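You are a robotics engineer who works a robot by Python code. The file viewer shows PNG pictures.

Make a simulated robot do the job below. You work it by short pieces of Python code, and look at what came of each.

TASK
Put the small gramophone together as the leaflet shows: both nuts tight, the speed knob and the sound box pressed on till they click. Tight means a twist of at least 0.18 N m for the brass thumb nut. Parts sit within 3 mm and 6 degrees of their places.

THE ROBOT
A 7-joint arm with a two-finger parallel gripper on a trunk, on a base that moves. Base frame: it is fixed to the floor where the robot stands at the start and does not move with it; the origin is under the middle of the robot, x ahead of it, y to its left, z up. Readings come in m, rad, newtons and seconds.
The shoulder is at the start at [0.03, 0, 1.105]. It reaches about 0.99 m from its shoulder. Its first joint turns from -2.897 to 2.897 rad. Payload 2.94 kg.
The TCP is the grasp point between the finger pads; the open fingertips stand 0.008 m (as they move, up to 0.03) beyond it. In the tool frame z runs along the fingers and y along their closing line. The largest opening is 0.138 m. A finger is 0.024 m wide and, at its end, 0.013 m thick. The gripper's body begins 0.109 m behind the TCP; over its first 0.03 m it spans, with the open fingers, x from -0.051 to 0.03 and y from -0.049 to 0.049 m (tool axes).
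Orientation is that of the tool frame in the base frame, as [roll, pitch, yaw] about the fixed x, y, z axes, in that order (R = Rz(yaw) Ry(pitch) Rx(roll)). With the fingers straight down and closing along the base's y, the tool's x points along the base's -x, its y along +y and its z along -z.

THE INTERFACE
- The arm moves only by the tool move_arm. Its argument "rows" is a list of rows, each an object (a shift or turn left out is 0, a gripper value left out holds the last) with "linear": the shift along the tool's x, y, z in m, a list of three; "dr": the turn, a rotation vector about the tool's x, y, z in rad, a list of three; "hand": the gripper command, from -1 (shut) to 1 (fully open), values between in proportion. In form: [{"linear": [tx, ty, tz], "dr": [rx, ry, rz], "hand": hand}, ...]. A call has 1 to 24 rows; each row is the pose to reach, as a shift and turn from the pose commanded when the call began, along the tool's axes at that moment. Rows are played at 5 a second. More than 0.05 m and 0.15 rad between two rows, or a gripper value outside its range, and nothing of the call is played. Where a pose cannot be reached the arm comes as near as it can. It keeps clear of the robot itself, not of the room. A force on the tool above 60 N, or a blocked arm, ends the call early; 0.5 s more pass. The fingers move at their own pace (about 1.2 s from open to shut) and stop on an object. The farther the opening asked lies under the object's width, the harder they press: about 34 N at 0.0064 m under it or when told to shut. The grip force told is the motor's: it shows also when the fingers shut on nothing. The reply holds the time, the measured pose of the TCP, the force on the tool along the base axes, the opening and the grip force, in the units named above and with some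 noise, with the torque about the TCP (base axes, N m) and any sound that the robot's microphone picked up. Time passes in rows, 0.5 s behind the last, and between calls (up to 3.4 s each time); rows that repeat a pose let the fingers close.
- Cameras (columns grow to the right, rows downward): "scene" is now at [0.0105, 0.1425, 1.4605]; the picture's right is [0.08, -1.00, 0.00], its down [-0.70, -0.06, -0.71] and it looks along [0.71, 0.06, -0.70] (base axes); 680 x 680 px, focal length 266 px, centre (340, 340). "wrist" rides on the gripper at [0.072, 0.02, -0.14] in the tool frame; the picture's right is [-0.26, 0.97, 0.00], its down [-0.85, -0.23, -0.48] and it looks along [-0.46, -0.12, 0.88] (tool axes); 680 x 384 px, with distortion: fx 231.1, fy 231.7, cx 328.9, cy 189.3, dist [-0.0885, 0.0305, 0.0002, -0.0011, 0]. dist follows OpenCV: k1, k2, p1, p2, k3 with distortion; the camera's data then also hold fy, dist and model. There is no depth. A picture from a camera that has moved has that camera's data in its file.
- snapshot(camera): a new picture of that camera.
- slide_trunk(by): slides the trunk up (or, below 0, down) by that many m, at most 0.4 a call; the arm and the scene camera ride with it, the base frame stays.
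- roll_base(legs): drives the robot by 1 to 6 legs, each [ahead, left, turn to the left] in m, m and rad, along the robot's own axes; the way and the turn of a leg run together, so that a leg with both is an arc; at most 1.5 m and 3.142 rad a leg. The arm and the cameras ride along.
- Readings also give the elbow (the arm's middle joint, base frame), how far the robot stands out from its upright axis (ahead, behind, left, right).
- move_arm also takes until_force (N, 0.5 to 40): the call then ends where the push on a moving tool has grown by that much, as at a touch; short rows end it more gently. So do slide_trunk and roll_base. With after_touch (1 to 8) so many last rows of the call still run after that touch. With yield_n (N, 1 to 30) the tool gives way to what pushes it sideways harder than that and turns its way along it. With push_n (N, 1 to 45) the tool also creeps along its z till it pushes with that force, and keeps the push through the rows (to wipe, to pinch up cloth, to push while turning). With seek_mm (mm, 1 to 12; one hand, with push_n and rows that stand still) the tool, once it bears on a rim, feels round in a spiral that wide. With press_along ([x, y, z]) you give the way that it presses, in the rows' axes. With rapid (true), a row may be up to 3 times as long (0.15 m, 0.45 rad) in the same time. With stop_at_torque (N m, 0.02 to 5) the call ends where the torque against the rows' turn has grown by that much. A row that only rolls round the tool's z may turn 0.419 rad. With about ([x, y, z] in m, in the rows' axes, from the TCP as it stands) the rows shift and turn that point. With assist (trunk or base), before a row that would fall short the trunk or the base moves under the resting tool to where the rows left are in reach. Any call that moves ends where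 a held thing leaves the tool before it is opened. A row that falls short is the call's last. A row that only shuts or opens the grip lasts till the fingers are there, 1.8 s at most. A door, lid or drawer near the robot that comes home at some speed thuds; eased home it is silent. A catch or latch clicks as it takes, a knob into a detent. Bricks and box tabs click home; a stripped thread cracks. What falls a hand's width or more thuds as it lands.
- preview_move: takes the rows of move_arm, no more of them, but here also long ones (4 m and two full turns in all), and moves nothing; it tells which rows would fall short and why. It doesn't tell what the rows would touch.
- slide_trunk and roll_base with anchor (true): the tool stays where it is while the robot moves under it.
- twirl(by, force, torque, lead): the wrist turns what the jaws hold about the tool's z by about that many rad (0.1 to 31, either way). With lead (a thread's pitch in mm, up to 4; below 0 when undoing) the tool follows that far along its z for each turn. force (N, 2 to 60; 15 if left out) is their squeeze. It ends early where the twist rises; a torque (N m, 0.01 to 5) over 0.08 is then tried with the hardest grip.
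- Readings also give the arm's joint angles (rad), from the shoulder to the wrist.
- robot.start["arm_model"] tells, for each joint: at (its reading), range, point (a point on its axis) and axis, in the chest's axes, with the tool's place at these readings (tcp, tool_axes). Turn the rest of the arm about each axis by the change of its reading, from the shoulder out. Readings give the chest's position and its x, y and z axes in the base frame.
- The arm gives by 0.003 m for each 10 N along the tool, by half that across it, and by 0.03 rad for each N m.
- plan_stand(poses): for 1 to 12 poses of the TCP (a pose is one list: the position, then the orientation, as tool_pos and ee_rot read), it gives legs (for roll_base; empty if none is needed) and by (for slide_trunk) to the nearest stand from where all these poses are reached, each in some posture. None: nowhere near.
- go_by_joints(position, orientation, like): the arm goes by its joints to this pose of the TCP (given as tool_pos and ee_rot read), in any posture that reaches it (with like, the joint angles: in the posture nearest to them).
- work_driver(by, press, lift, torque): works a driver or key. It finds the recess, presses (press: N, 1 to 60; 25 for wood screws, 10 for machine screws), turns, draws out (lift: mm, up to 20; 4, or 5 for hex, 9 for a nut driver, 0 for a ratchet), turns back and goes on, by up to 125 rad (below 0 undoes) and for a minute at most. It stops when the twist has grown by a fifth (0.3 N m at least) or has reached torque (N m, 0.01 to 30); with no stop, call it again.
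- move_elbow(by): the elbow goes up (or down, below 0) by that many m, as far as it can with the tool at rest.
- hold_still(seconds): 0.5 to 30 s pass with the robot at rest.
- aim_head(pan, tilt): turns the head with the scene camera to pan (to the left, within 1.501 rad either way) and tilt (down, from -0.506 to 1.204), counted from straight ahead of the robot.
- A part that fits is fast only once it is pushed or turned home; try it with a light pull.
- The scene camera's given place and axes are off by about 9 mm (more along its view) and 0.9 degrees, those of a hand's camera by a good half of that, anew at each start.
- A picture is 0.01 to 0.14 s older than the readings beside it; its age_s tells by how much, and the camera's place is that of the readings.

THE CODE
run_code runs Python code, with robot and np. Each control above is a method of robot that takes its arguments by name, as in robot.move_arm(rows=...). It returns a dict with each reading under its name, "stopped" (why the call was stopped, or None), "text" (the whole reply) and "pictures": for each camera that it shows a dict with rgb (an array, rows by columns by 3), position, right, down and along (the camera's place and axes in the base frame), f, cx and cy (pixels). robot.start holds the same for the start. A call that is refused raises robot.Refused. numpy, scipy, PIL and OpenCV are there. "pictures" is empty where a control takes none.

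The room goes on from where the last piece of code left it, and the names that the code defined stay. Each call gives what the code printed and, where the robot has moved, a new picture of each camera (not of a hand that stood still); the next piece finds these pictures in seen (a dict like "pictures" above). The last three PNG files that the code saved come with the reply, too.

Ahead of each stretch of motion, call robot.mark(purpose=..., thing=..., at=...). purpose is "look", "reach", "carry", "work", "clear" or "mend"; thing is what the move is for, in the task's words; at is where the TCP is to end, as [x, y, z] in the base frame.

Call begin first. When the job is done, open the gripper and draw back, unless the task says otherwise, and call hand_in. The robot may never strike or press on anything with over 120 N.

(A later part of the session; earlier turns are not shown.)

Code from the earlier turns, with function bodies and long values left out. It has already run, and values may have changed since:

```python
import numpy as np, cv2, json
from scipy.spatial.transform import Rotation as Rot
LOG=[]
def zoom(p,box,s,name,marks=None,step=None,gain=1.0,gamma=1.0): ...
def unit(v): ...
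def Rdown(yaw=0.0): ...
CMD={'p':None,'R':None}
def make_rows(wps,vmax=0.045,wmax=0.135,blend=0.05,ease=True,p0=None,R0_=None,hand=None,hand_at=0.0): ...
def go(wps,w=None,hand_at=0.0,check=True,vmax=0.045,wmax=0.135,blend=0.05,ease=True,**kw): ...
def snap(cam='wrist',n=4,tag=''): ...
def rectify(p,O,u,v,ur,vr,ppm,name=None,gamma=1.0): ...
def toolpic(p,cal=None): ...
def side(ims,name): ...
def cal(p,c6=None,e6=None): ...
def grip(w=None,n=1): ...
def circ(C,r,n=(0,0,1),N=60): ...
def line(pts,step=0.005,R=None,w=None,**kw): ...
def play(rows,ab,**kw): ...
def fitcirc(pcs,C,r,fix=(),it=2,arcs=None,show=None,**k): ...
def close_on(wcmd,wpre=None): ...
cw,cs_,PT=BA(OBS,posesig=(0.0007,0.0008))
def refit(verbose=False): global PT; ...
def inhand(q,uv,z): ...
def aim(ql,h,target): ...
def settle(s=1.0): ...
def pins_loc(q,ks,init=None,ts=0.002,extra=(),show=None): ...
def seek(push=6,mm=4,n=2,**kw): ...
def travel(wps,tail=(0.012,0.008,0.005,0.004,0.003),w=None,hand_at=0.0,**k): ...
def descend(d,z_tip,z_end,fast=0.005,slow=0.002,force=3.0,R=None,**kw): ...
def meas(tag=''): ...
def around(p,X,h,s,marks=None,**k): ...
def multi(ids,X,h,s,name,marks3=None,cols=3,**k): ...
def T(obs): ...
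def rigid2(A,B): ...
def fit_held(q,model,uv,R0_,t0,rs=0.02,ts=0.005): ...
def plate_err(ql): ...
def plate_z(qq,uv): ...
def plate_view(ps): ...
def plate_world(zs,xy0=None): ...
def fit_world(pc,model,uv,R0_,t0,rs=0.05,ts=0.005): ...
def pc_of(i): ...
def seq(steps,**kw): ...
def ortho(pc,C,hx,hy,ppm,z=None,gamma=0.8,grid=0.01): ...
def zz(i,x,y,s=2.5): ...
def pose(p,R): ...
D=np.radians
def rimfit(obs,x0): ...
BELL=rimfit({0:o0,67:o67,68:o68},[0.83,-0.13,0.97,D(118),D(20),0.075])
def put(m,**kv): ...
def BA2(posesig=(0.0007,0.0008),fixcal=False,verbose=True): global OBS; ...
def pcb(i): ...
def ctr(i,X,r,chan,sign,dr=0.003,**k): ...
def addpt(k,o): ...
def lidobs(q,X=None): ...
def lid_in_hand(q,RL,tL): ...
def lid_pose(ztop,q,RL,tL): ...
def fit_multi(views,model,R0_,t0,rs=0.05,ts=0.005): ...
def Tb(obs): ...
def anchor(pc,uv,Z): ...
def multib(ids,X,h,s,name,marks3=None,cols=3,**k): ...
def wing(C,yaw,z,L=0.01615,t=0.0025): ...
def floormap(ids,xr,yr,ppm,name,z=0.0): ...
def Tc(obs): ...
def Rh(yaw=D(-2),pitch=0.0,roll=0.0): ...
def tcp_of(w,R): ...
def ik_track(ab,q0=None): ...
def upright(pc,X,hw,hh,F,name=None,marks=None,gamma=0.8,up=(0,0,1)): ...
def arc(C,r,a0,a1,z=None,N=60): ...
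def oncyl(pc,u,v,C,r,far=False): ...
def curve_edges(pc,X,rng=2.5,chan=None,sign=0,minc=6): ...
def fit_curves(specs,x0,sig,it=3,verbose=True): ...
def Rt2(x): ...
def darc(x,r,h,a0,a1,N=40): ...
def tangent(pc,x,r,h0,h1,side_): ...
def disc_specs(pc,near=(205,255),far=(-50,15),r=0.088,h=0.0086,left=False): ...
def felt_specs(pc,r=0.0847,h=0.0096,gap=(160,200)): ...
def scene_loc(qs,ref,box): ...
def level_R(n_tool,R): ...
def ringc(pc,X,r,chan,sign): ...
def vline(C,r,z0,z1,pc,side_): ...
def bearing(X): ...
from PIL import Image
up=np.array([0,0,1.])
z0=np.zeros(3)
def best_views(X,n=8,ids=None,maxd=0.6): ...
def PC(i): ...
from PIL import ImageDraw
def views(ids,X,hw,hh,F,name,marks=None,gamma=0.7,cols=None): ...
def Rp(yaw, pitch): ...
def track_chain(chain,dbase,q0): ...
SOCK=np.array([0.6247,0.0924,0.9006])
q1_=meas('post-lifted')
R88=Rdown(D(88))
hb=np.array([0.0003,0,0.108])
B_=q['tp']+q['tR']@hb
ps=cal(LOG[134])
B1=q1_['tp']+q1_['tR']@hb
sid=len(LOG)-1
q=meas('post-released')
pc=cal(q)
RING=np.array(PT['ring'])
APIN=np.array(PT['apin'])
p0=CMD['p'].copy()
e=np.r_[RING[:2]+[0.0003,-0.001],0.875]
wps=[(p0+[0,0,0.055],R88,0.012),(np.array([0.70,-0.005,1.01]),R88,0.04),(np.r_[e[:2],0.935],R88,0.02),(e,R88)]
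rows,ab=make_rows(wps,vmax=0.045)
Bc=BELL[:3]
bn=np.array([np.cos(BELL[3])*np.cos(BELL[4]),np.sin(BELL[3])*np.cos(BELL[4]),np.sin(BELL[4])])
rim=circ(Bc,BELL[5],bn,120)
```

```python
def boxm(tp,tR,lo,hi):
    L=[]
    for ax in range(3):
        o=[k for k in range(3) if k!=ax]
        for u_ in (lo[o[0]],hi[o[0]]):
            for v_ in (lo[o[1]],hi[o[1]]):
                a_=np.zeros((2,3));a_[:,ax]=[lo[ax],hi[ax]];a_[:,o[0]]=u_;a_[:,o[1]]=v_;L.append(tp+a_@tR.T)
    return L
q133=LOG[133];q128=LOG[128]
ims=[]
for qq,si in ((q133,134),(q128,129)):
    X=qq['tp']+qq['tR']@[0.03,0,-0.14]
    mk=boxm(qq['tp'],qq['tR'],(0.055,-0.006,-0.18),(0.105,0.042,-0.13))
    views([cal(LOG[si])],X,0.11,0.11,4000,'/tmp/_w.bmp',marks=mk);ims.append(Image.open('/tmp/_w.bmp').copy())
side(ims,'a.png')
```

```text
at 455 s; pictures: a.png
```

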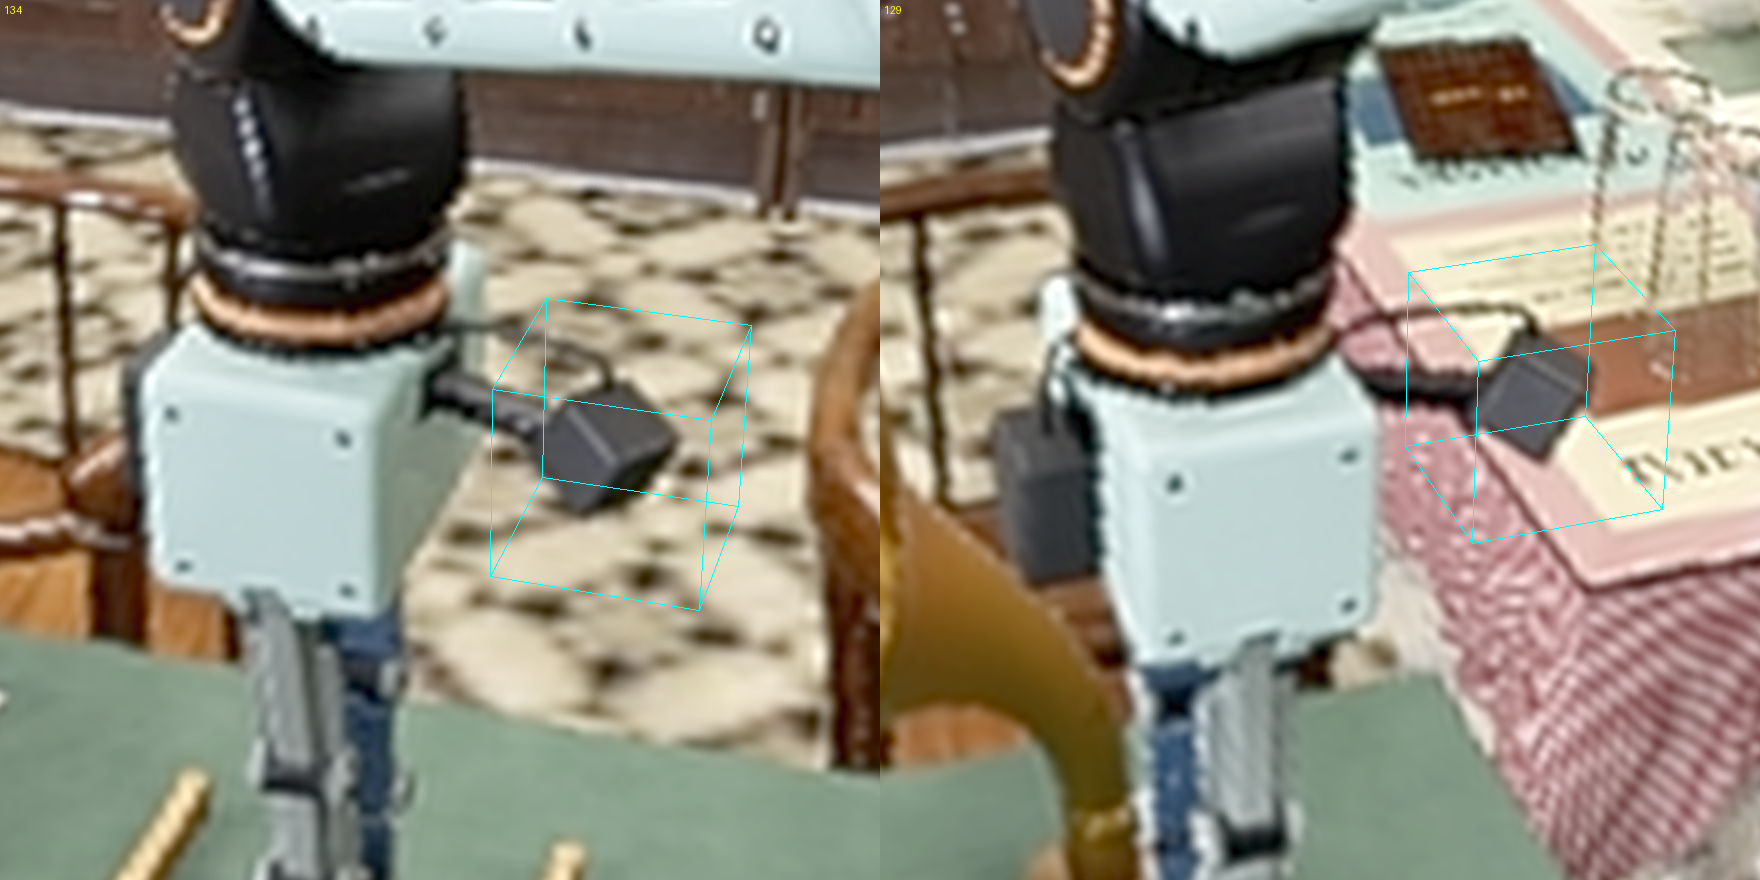

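```python
r=travel(wps,tail=(0.008,0.005,0.003),vmax=0.04)
q=meas('ring-hover');pc=cal(q);print(q['id'])
xo=fitcirc([pc],RING,0.0152,fix='z',chan=[-1,2,-1],sign=1,dr=0.003,arcs=[[(-40,220)]])
xi=fitcirc([pc],RING,0.0102,fix='z',chan=[1,1,1],sign=1,dr=0.003,show='a.png')
print(q['tR'].T@(xi[:3]-q['tp']))
Image.fromarray(q['rgb']).resize((1700,960),Image.LANCZOS).save('b.png')
```

```text
tool_pos=[0.7349, -0.0599, 0.8744] | ee_rot=[-3.139, 0.002, -1.604] | ft_force=[-0.7, 0.7, 0.4] | torque=[0.03, -0.01, -0.01] | gripper_width=0.0439 | grip_force=0.0 | joint angles=[0.054, 0.955, 0.497, 1.227, -0.461, 1.066, -1.044]
pic 138 at [ 0.735  -0.0612  0.8747] | minus old cmd: pic [ 1.2 -1.2 -1.2] read [-0.   0.9 -0.6] fk [-1.  -1.2  0.3] rot [0.9 0.2 3.4] tilt [-0.2  0.9]
138
circle [ 0.7347 -0.0584  0.8204  0.0148] n [21] mad mm 0.06
circle [ 0.7344 -0.0595  0.8204  0.0105] n [120] mad mm 0.08
[-0.0016  0.0006  0.0543]
at 458 s; pictures: scene, wrist, a.png, b.png
```

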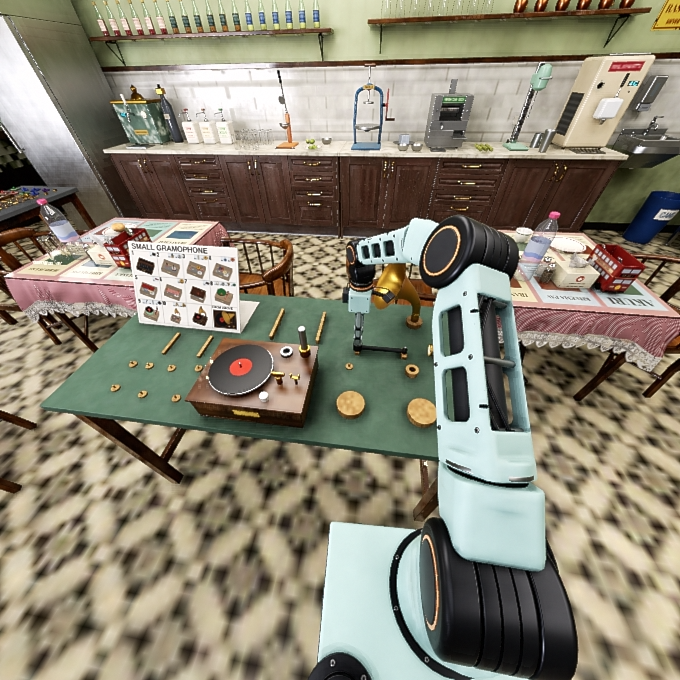

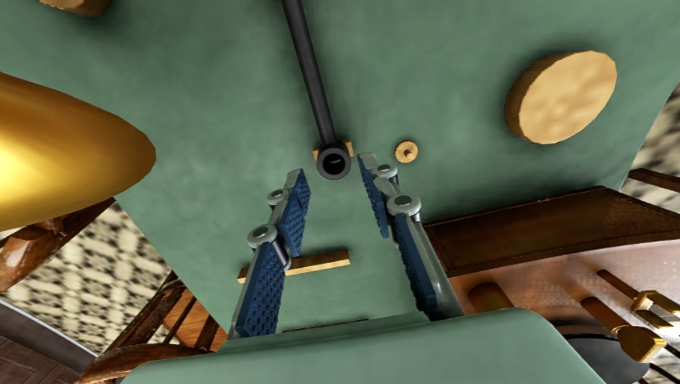

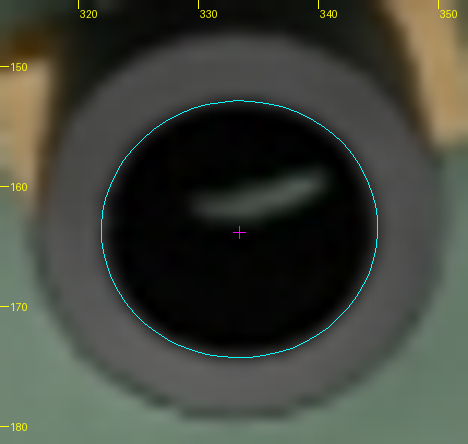

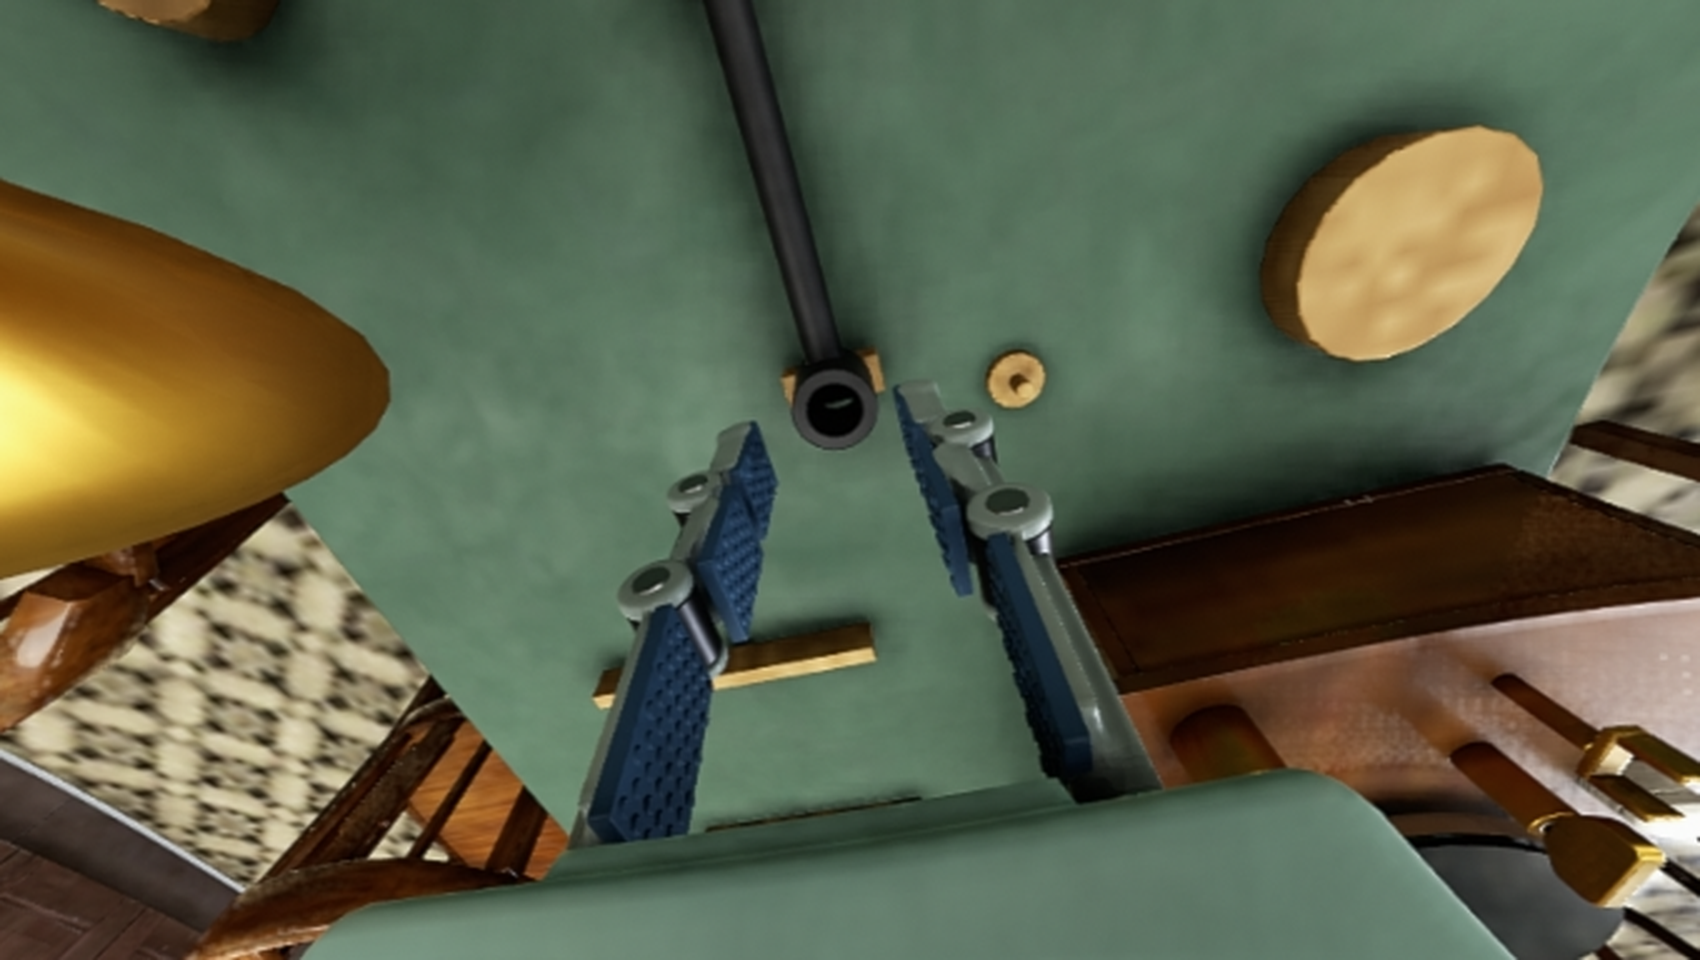

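```python
d=xi[:2]-q['tp'][:2]
r=descend(d,z_tip=0.8,z_end=0.8275,fast=0.009,slow=0.003,force=4)
q=meas('ring-around');pc=cal(q);print(q['id'])
xi2=fitcirc([pc],xi[:3],0.0105,fix='z',chan=[1,1,1],sign=1,dr=0.003)
h_=q['tR'].T@(xi2[:3]-q['tp']);print(h_)
if abs(h_[1])<0.0015 and not r['stopped']:
    r=close_on(0.0265,0.037)
    q=meas('ring-grip');pc=cal(q);print(q['id'])
    xi3=fitcirc([pc],xi[:3],0.0105,fix='z',chan=[1,1,1],sign=1,dr=0.003)
    print(q['tR'].T@(xi3[:3]-q['tp']))
```

```text
tool_pos=[0.734, -0.0592, 0.8186] | ee_rot=[-3.141, 0.001, -1.604] | ft_force=[0.2, -0.7, 0.4] | torque=[0.01, 0.01, 0.02] | gripper_width=0.0439 | grip_force=0.1 | joint angles=[0.037, 1.035, 0.466, 1.236, -0.483, 0.977, -1.026]
pic 139 at [ 0.7343 -0.0598  0.8201] | minus old cmd: pic [ 1.5 -0.9 -0.7] read [-0.4  0.3 -2.1] fk [-1.4 -1.1  0. ] rot [0.1 0.6 1.8] tilt [-0.6  0.3]
139
circle [ 0.7349 -0.06    0.8204  0.0106] n [120] mad mm 0.06
[ 0.0001 -0.0006 -0.0003]
tool_pos=[0.7345, -0.0594, 0.819] | ee_rot=[-3.141, 0.001, -1.605] | ft_force=[2.2, 0.5, 0.4] | torque=[-0.01, 0.25, -0.03] | gripper_width=0.0401 | grip_force=32.5 | joint angles=[0.037, 1.037, 0.466, 1.232, -0.483, 0.981, -1.026]
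   >> mean force: [0.41, 0.09, 0.41]
pic 140 at [ 0.7345 -0.0601  0.82  ] | minus old cmd: pic [ 2.  -0.6  0.3] read [ 0.2  0.4 -1.1] fk [-1.2 -1.3  0.6] rot [-0.3  0.8 -0.4] tilt [-1.1 -0.1]
140
circle [ 0.7345 -0.0603  0.8204  0.0106] n [120] mad mm 0.06
[ 0.0001  0.     -0.0003]
at 462 s; pictures: scene, wrist
```

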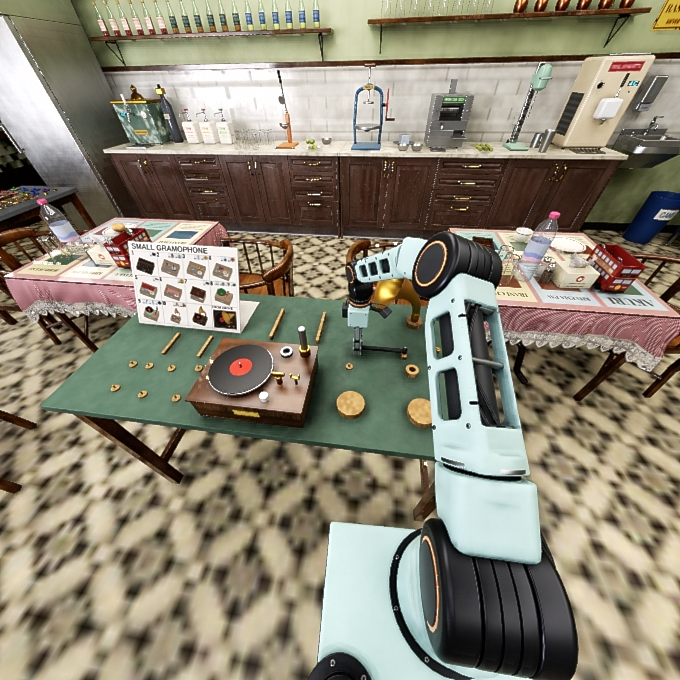

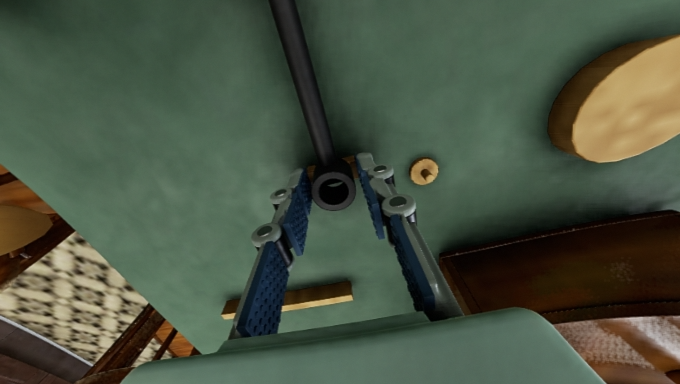

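```python
robot.mark(purpose="mend",thing="tone arm",at=[CMD['p'][0],CMD['p'][1],0.8275])
dz=0.8275-q['tp'][2]
r=seq([(z0,z0,0.0445),(up*dz*0.5,z0,0.0445),(up*dz,z0,0.0445),(up*dz,z0,0.0445)])
q=meas('ring-around2');pc=cal(q);print(q['id'])
xi2=fitcirc([pc],xi[:3],0.0105,fix='z',chan=[1,1,1],sign=1,dr=0.003)
h_=q['tR'].T@(xi2[:3]-q['tp']);print(h_)
if abs(h_[1])<0.0015 and q['tp'][2]>0.8255:
    r=close_on(0.0265,0.037)
    q=meas('ring-grip');pc=cal(q);print(q['id'])
    xi3=fitcirc([pc],xi[:3],0.0105,fix='z',chan=[1,1,1],sign=1,dr=0.003)
    h_ring=q['tR'].T@(xi3[:3]-q['tp']);print(h_ring)
```

```text
tool_pos=[0.7346, -0.0581, 0.828] | ee_rot=[-3.139, 0.001, -1.605] | ft_force=[0.0, -0.8, -0.1] | torque=[0.02, -0.02, -0.01] | gripper_width=0.0438 | grip_force=0.0 | joint angles=[0.037, 1.023, 0.468, 1.234, -0.48, 0.99, -1.025]
pic 141 at [ 0.7345 -0.0596  0.8277] | minus old cmd: pic [ 0.9  1.1 -0.9] read [0.1 2.  0.5] fk [-1.  -0.6  1.3] rot [-0.7 -2.1 -0.2] tilt [ 1.6 -0.6]
141
circle [ 0.7348 -0.0606  0.8204  0.0106] n [120] mad mm 0.05
[ 0.0009 -0.0003  0.0073]
tool_pos=[0.7346, -0.0582, 0.828] | ee_rot=[-3.139, 0.001, -1.605] | ft_force=[-0.1, 0.5, -1.3] | torque=[0.02, 0.02, 0.01] | gripper_width=0.0318 | grip_force=25.8 | joint angles=[0.037, 1.025, 0.468, 1.234, -0.48, 0.99, -1.026]
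   >> mean force: [0.26, -0.13, -0.22]
pic 142 at [ 0.7344 -0.0594  0.8275] | minus old cmd: pic [ 0.9  0.5 -1.1] read [0.1 1.4 0.3] fk [-1.5 -1.1 -0.1] rot [-0.5 -0.7 -0.1] tilt [ 0.9 -0.5]
142
circle [ 0.7344 -0.0605  0.8204  0.0107] n [120] mad mm 0.08
[0.001  0.     0.0071]
at 464 s; pictures: scene, wrist
```

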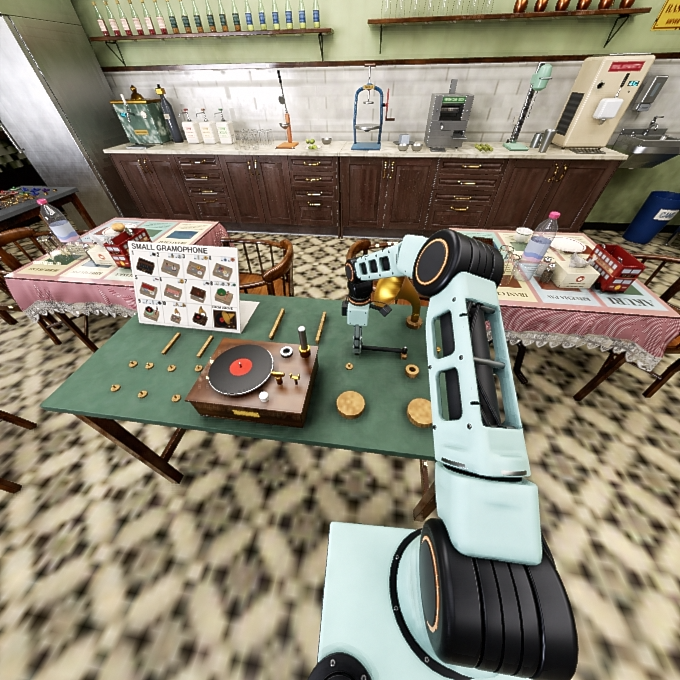

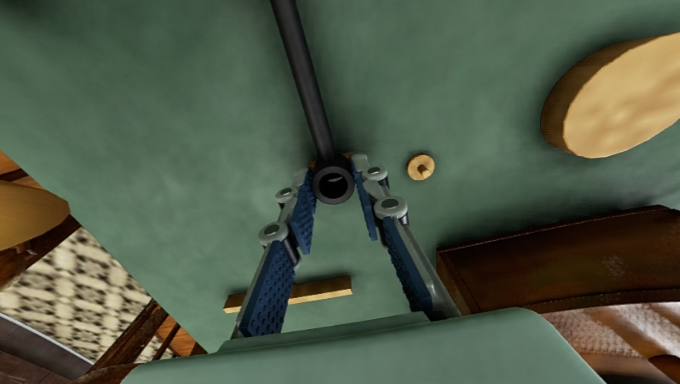

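```python
def descend(d,z_tip,z_end,fast=0.005,slow=0.002,force=3.0,R=None,**kw):
    """shift by d early, go slowly past the touch height z_tip (TCP), then on to z_end"""
    p0,Ra=CMD['p'],CMD['R'];zs=[];z=p0[2]
    while z>z_end+1e-6:
        near=(z_tip-0.003<z<z_tip+0.006) or z<z_end+0.009
        if z>z_tip+0.006 and not near: z=max(z-fast,z_tip+0.003)
        else: z=z-(slow if near else fast)
        z=max(z,z_end);zs.append(z)
    if len(zs)>24: return descend(d,z_tip,z_end,fast*1.15,slow*1.05,force,R,**kw)
    rows=[];ab=[];R=Ra if R is None else R;rv=Rot.from_matrix(Ra.T@R).as_rotvec()
    for j,z in enumerate(zs):
        f=min(1,(j+1)/2);p=np.array([p0[0]+d[0]*f,p0[1]+d[1]*f,z])
        rows.append({'linear':(Ra.T@(p-p0)).tolist(),'dr':(rv*f).tolist()});ab.append((p,Ra@Rot.from_rotvec(rv*f).as_matrix()))
    return play(rows,ab,until_force=force,**kw)
qg=q;pcg=pc
FORK=np.array([0.5168,0.0961,0.913]);POST=np.array([0.6243,0.0918,0.9785])
az0=np.arctan2(*(APIN-RING)[[1,0]]);az1=np.arctan2(*(FORK-SOCK)[[1,0]])-2*np.pi
Rpl=Rot.from_euler('z',az1-az0).as_matrix()@qg['tR'];print(np.degrees([az0,az1]),Rpl)
yaw_pl=np.arctan2(-Rpl[1,0],-Rpl[0,0]);Rpl=Rdown(yaw_pl);print(np.degrees(yaw_pl))
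e=np.r_[(POST-Rpl@h_ring)[:2],1.023]
robot.mark(purpose="carry",thing="tone arm",at=[e[0],e[1],0.936])
p0=CMD['p'].copy()
wps=[(p0+[0,0,0.03],R88,0.0),(p0+[-0.008,0.005,0.12],Rdown(D(76)),0.05),(np.array([0.685,0.0,1.05]),Rdown(D(36)),0.05),(np.r_[e[:2],1.052],Rpl,0.015),(e,Rpl)]
rows,ab=make_rows(wps,vmax=0.045);print(len(rows),robot.preview_move(rows=rows)['text'])
for p_,R_ in ab: print(p_,p_+R_@[0.158,0,0.035])
```

```text
[ -92.3747 -181.964 ] [[-0.9996  0.0265 -0.0005]
 [ 0.0265  0.9996 -0.0009]
 [ 0.0005 -0.0009 -1.    ]]
-1.5176395031516206
16 every row is in reach
[ 0.7344 -0.0594  0.8443] [ 0.729  -0.2173  0.8093]
[ 0.7326 -0.0583  0.8779] [ 0.7196 -0.2158  0.8429]
[ 0.7284 -0.0552  0.9197] [ 0.7001 -0.2107  0.8847]
[ 0.7216 -0.0476  0.9531] [ 0.6769 -0.1992  0.9181]
[ 0.7159 -0.0405  0.9721] [ 0.6525 -0.1852  0.9371]
[ 0.7089 -0.0314  0.9908] [ 0.6278 -0.167   0.9558]
[ 0.7014 -0.0216  1.0093] [ 0.6039 -0.1459  0.9743]
[ 0.6934 -0.0107  1.0256] [ 0.5809 -0.1217  0.9906]
[0.6843 0.0022 1.0379] [ 0.5587 -0.0937  1.0029]
[0.6746 0.0164 1.0459] [ 0.538  -0.0629  1.0109]
[0.664  0.0323 1.0501] [ 0.5185 -0.0293  1.0151]
[0.6527 0.0497 1.0511] [0.5006 0.007  1.0161]
[0.6412 0.0674 1.0515] [0.4849 0.0442 1.0165]
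[0.6301 0.0844 1.051 ] [0.4721 0.0811 1.016 ]
[0.6253 0.0918 1.037 ] [0.4674 0.0959 1.002 ]
[0.6253 0.0918 1.023 ] [0.4674 0.0959 0.988 ]
at 464 s; pictures: scene, wrist
```

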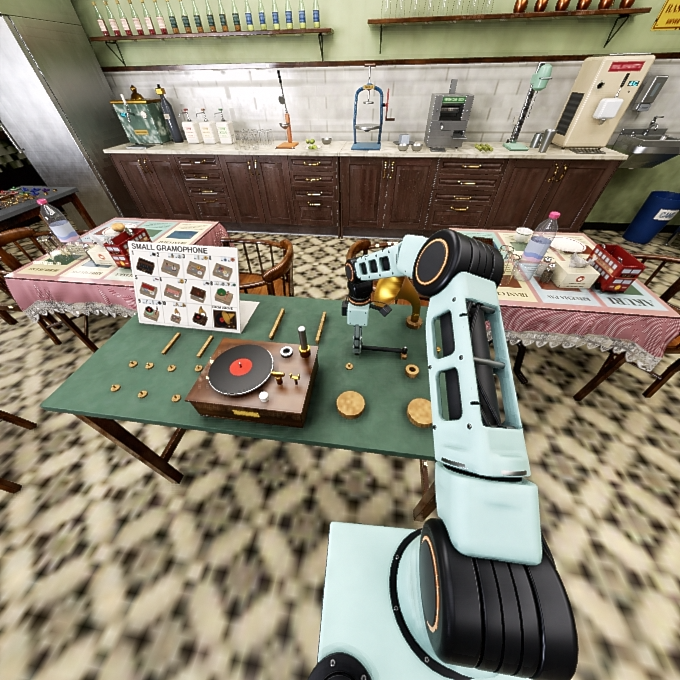

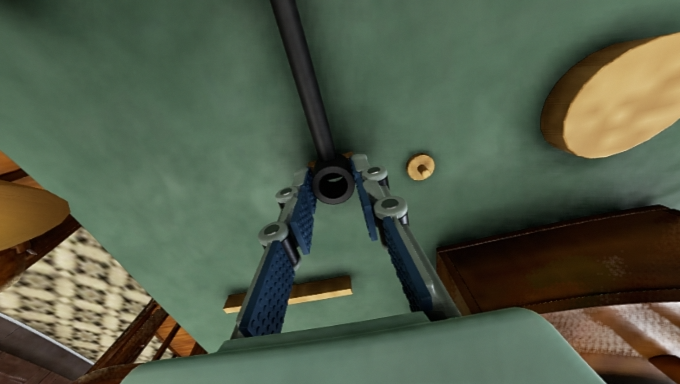

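```python
r=line([[0,0,0.022]],step=0.008)
q=meas('arm-lifted');pc=cal(q);print(q['id'])
tpc=toolpic(q);tpg=toolpic(qg)
ims=[]
for qq in (qg,q):
    ims.append(zoom(qq,(255,0,385,215),4.4,None,gamma=0.6))
side(ims,'a.png')
```

```text
tool_pos=[0.7334, -0.058, 0.8489] | ee_rot=[-3.139, 0.002, -1.605] | ft_force=[0.0, 0.0, -1.6] | torque=[0.03, 0.02, 0.0] | gripper_width=0.0318 | grip_force=26.5 | joint angles=[0.056, 0.997, 0.506, 1.236, -0.494, 1.028, -1.018]
pic 143 at [ 0.7338 -0.059   0.8491] | minus old cmd: pic [ 0.3  0.4 -1.3] read [-1.   1.4 -0.6] fk [-2.1 -0.1 -0.1] rot [ 2.2 -1.2 -0. ] tilt [1.6 2. ]
143
at 465 s; pictures: scene, wrist, a.png
```

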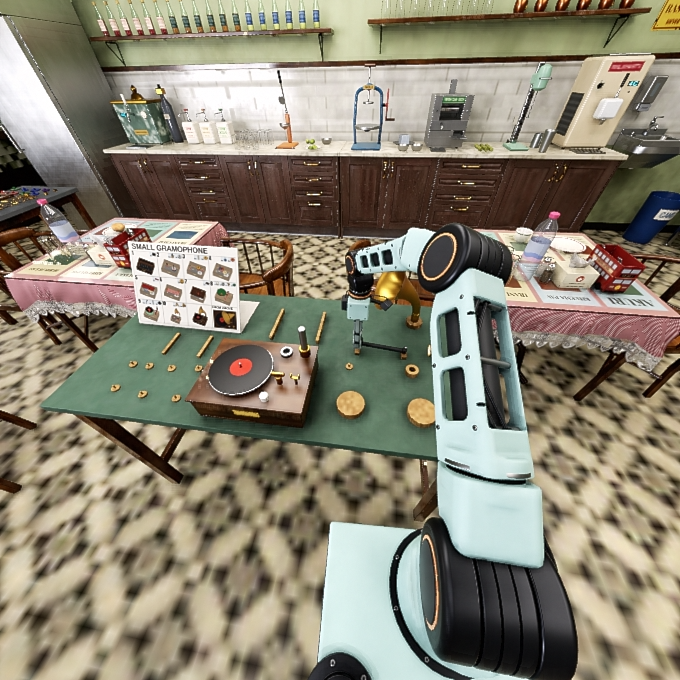

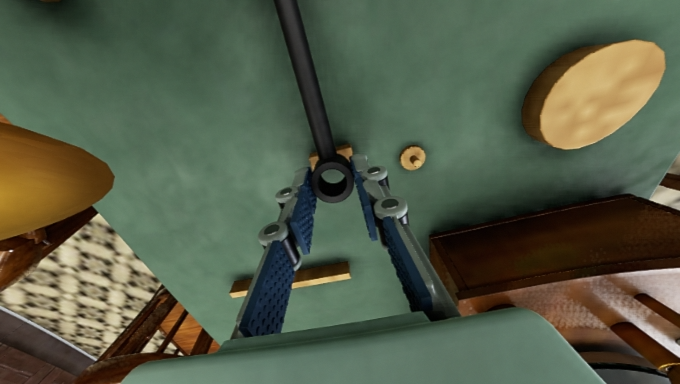

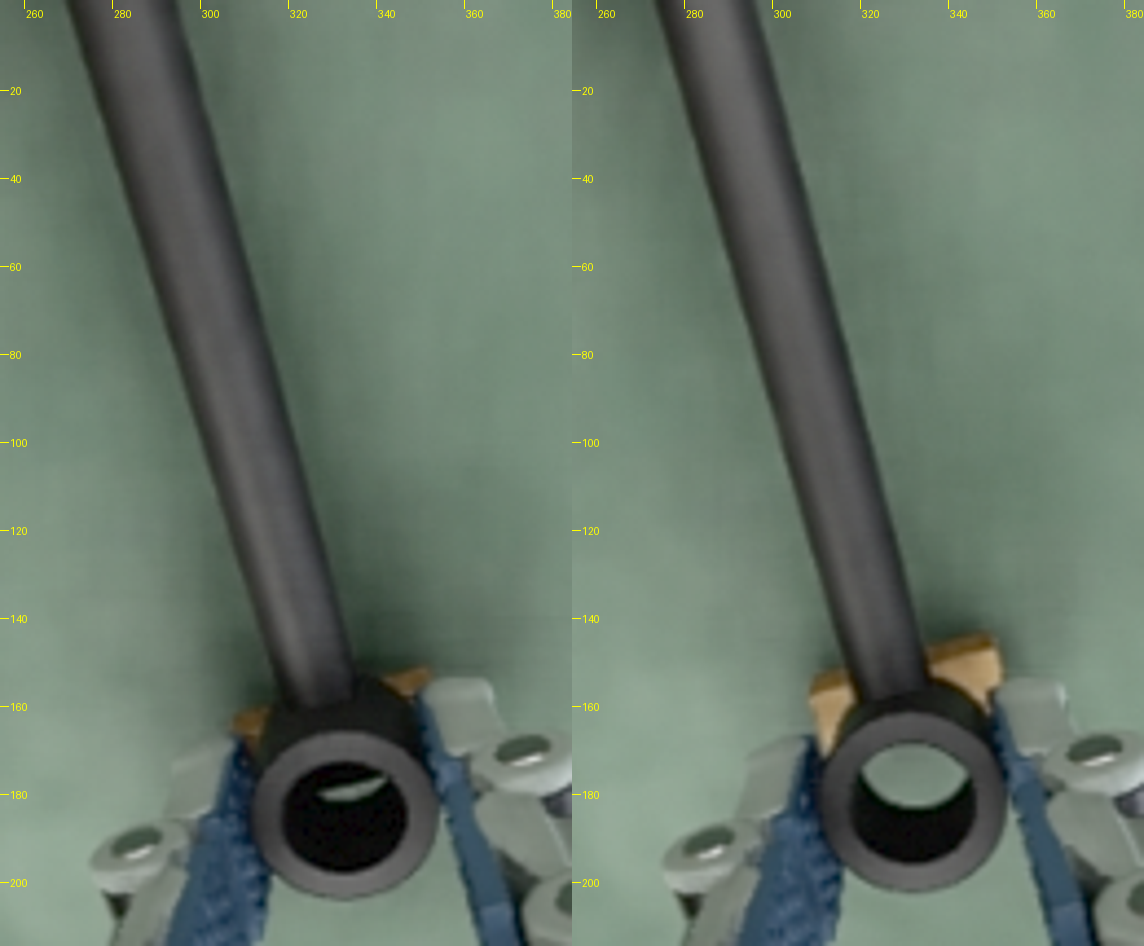

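```python
r=settle(2.0);print(r['torque'])
ta=unit(np.r_[(APIN-RING)[:2],0])
ims=[]
for i in (108,105,62):
    im=Image.fromarray(rectify(PC(i),np.r_[RING[:2],0.78],ta,up,(-0.03,0.19),(0.0,0.05),8000,gamma=0.55));d=ImageDraw.Draw(im)
    for z in np.arange(0,0.05,0.005):
        for x in (0,560,1100): d.line([x,(0.05-z)*8000,x+15,(0.05-z)*8000],fill=(255,0,255));d.text((x+18,(0.05-z)*8000-5),'%.3f'%(0.78+z),fill=(255,0,255))
    ims.append(np.array(im))
Image.fromarray(np.vstack(ims)).save('a.png')
```

```text
settled by [ 0.1  0.1 -0.2] force [0.7, 0.5, -0.4] [-0.12, -0.11, -0.44]
[-0.03, 0.01, 0.0]
at 467 s; pictures: scene, wrist, a.png
```

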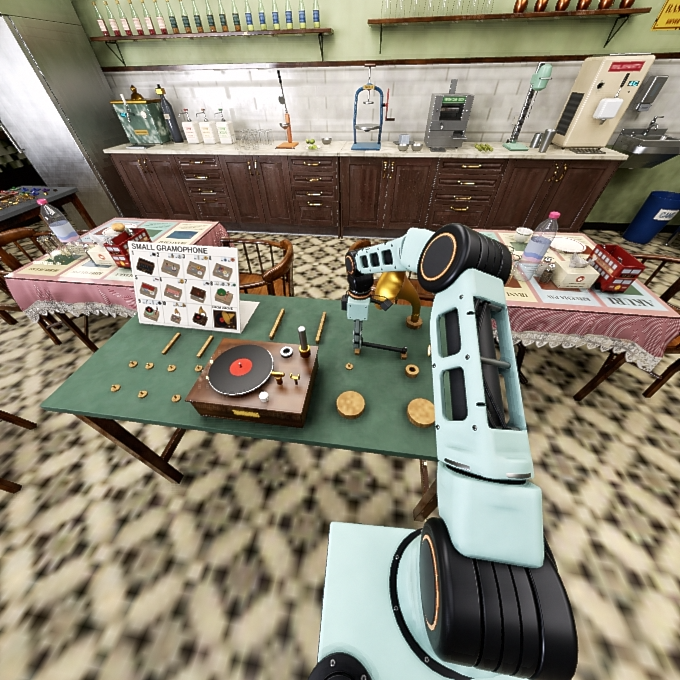

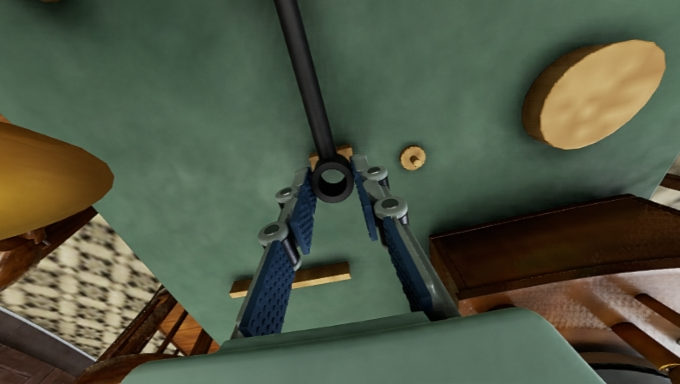

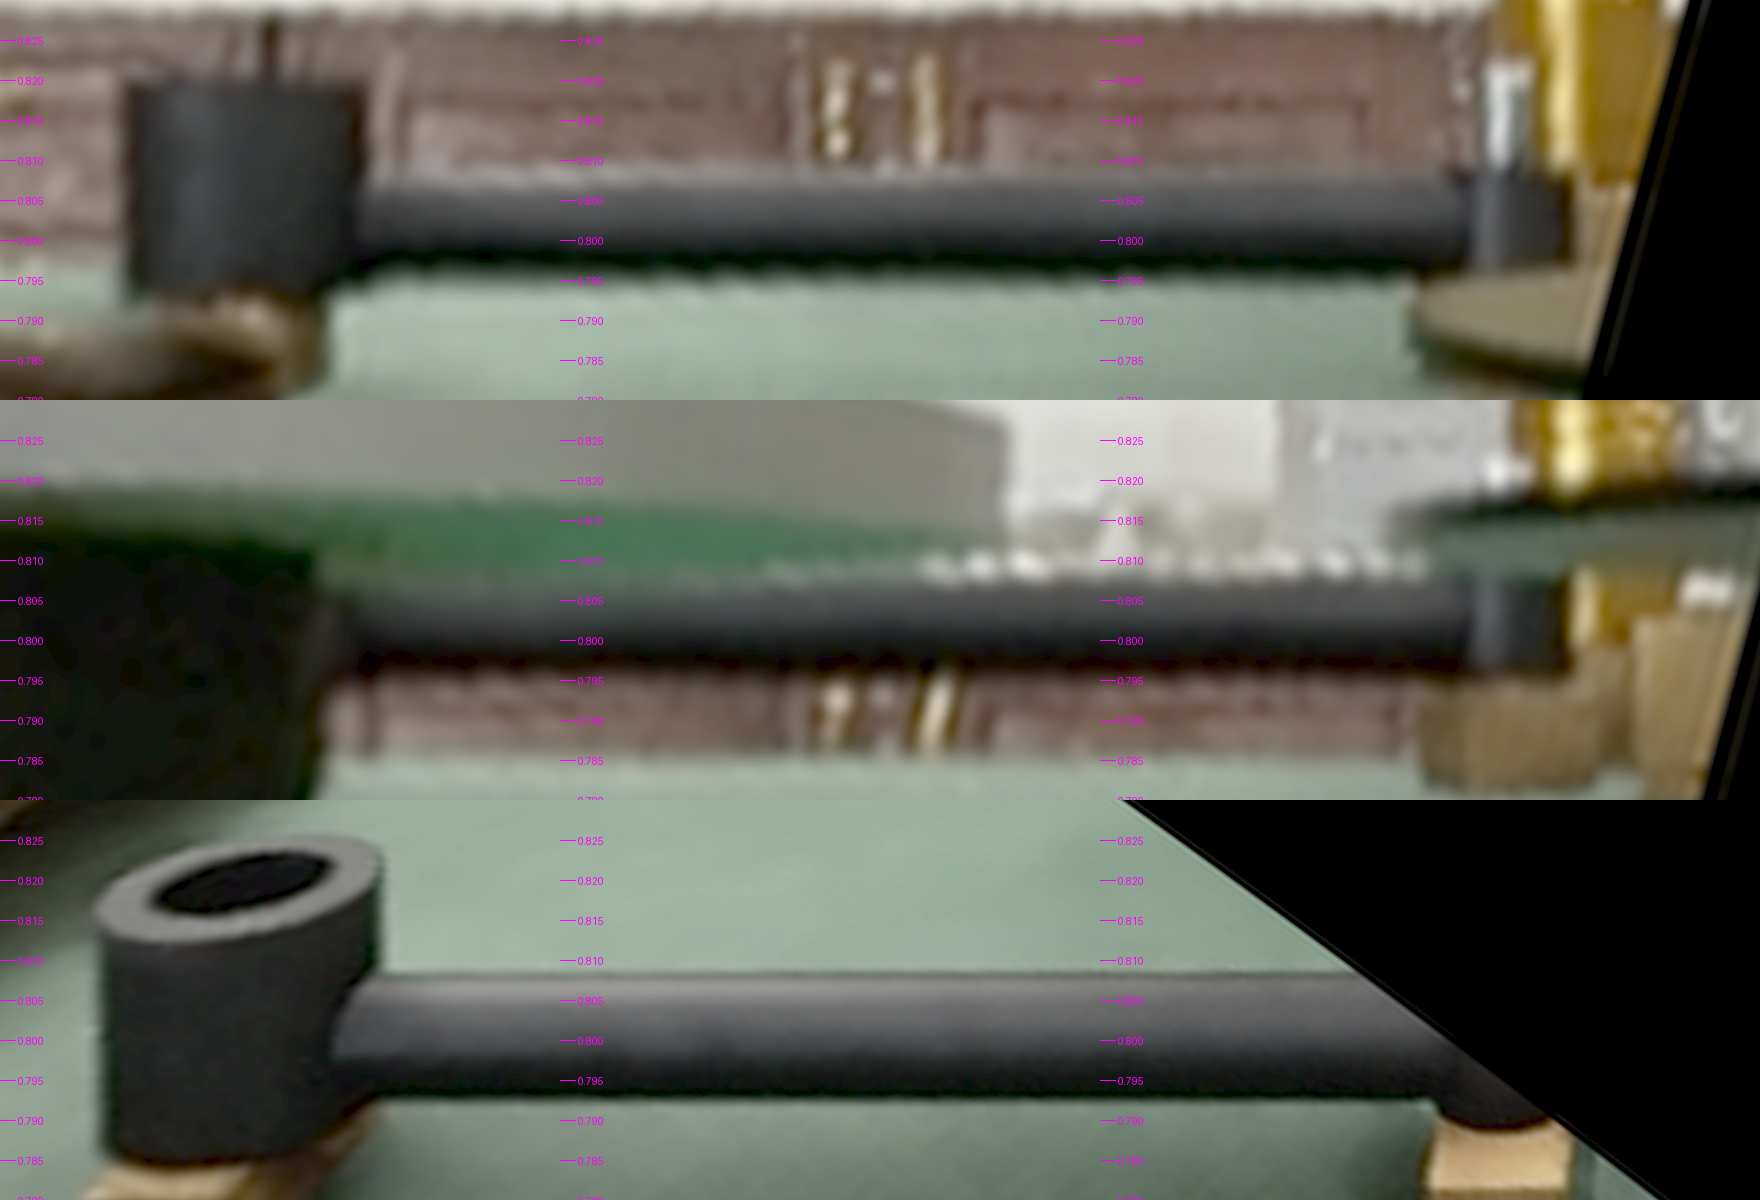

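```python
robot.mark(purpose="mend",thing="tone arm",at=[0.7345,-0.0603,0.8395])
r=descend([0,0],z_tip=0.8285,z_end=0.8268,fast=0.006,slow=0.002,force=3.0)
r=grip(0.044,1)
q=meas('arm-down');pc=cal(q);print(q['id'])
xi2=fitcirc([pc],xi3[:3],0.0105,fix='z',chan=[1,1,1],sign=1,dr=0.003)
print(q['tR'].T@(xi2[:3]-q['tp']))
ims=[zoom(qq,(255,0,385,215),4.4,None,gamma=0.6) for qq in (LOG[141],q)]
side(ims,'a.png')
```

```text
tool_pos=[0.7346, -0.0594, 0.8265] | ee_rot=[-3.139, 0.001, -1.605] | ft_force=[0.0, 0.7, -1.2] | torque=[0.04, 0.02, -0.01] | gripper_width=0.0318 | grip_force=20.6 | joint angles=[0.049, 1.03, 0.492, 1.236, -0.504, 0.995, -1.012]
tool_pos=[0.7345, -0.0594, 0.8265] | ee_rot=[-3.139, 0.002, -1.605] | ft_force=[0.2, -0.2, -0.3] | torque=[0.05, -0.01, -0.01] | gripper_width=0.0431 | grip_force=0.1 | joint angles=[0.051, 1.03, 0.492, 1.236, -0.504, 0.995, -1.014]
   >> mean force: [0.06, 0.34, -0.05]
pic 144 at [ 0.7342 -0.0597  0.8269] | minus old cmd: pic [ 2.2 -0.5 -0. ] read [ 0.7 -0.4 -0.3] fk [-1.2 -2.2  1. ] rot [ 0.1 -1.2 -1.5] tilt [1.9 0.6]
144
circle [ 0.734  -0.061   0.8204  0.0106] n [120] mad mm 0.07
[0.0013 0.0001 0.0066]
at 470 s; pictures: scene, wrist, a.png
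```

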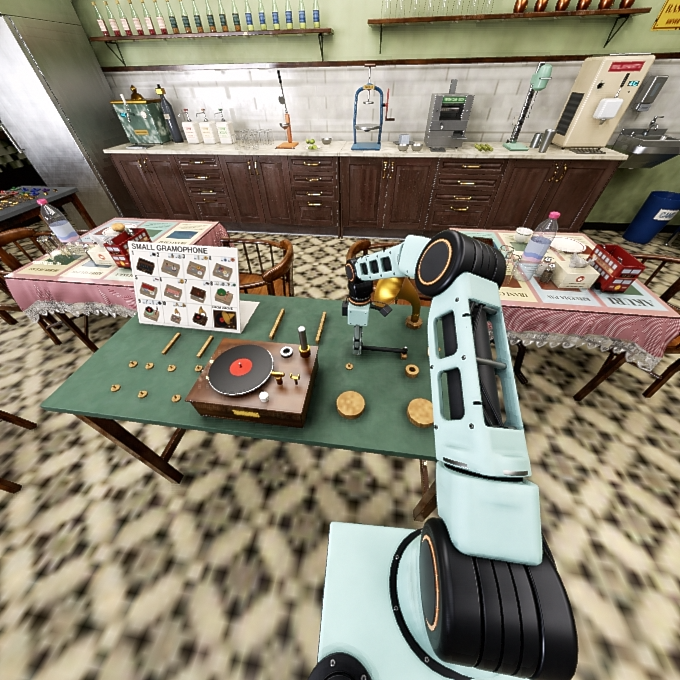

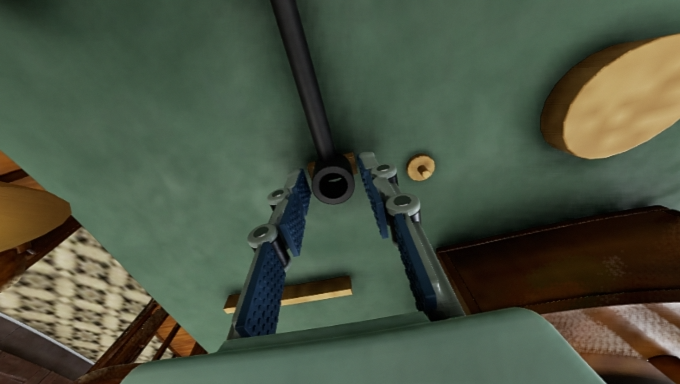

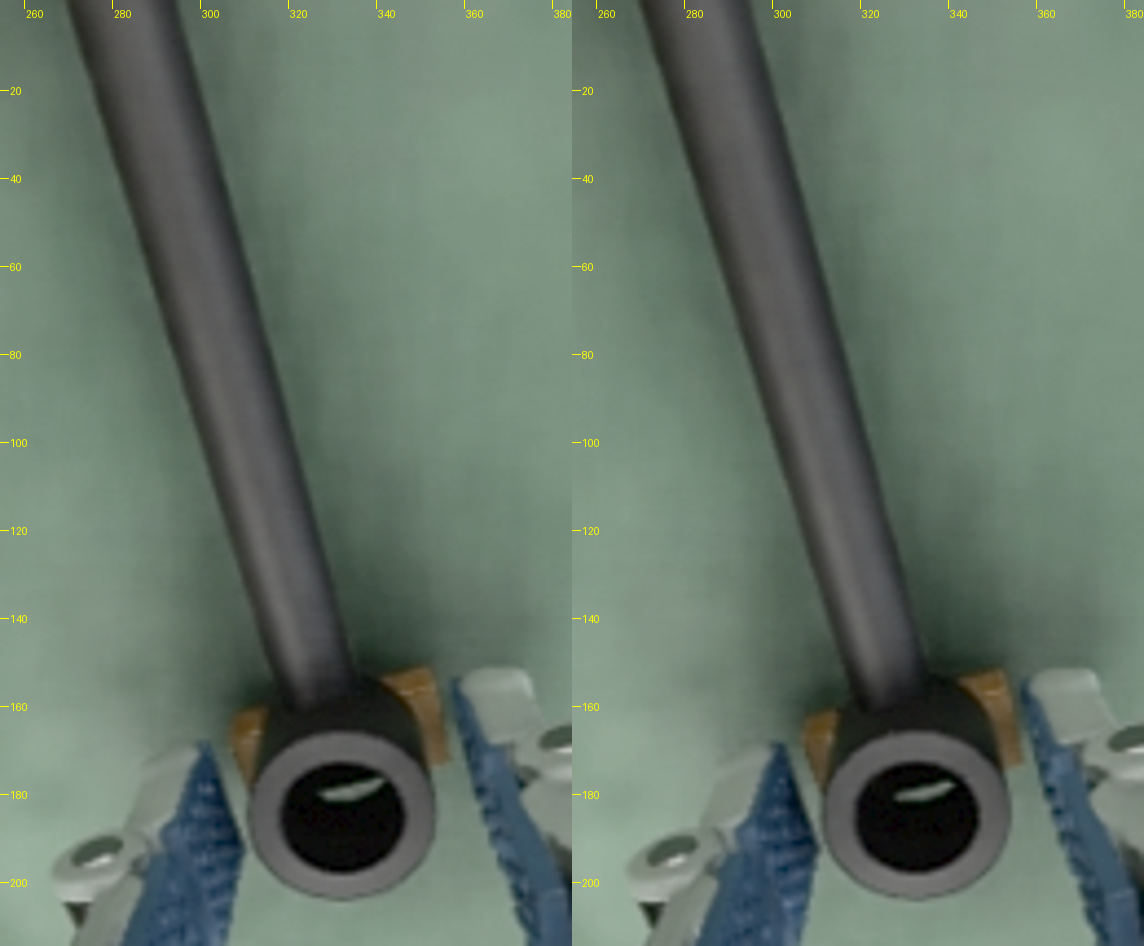

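```python
cxy=CMD['p'][:2]+(xi2[:2]-q['tp'][:2])
Rm2=Rdown(D(-2))
wps=[(np.r_[cxy,0.845],Rdown(D(76)),0.0),(np.r_[cxy,0.846],Rdown(D(10)),0.0),(np.r_[cxy,0.840],Rm2)]
r=go(wps,vmax=0.012,wmax=0.148)
q=meas('ring-around3');pc=cal(q);print(q['id'])
xi2=fitcirc([pc],xi2[:3],0.0105,fix='z',chan=[1,1,1],sign=1,dr=0.003)
h_=q['tR'].T@(xi2[:3]-q['tp']);print(h_)
Image.fromarray(q['rgb']).resize((1700,960),Image.LANCZOS).save('a.png')
```

```text
tool_pos=[0.7335, -0.0594, 0.841] | ee_rot=[3.14, 0.001, 3.106] | ft_force=[0.1, -0.4, -0.5] | torque=[0.02, 0.0, 0.01] | gripper_width=0.0431 | grip_force=0.0 | joint angles=[-0.136, 0.951, 0.155, 1.241, -0.152, 0.958, 0.36]
pic 145 at [ 0.7334 -0.0601  0.841 ] | minus old cmd: pic [-0.2  1.3  1.2] read [-0.5  1.6  1. ] fk [-2.1  1.4  2.6] rot [ 2.  -2.8  2.4] tilt [2.8 2. ]
145
circle [ 0.7344 -0.061   0.8204  0.0106] n [120] mad mm 0.04
[-0.001  -0.001   0.0207]
at 473 s; pictures: scene, wrist, a.png
```

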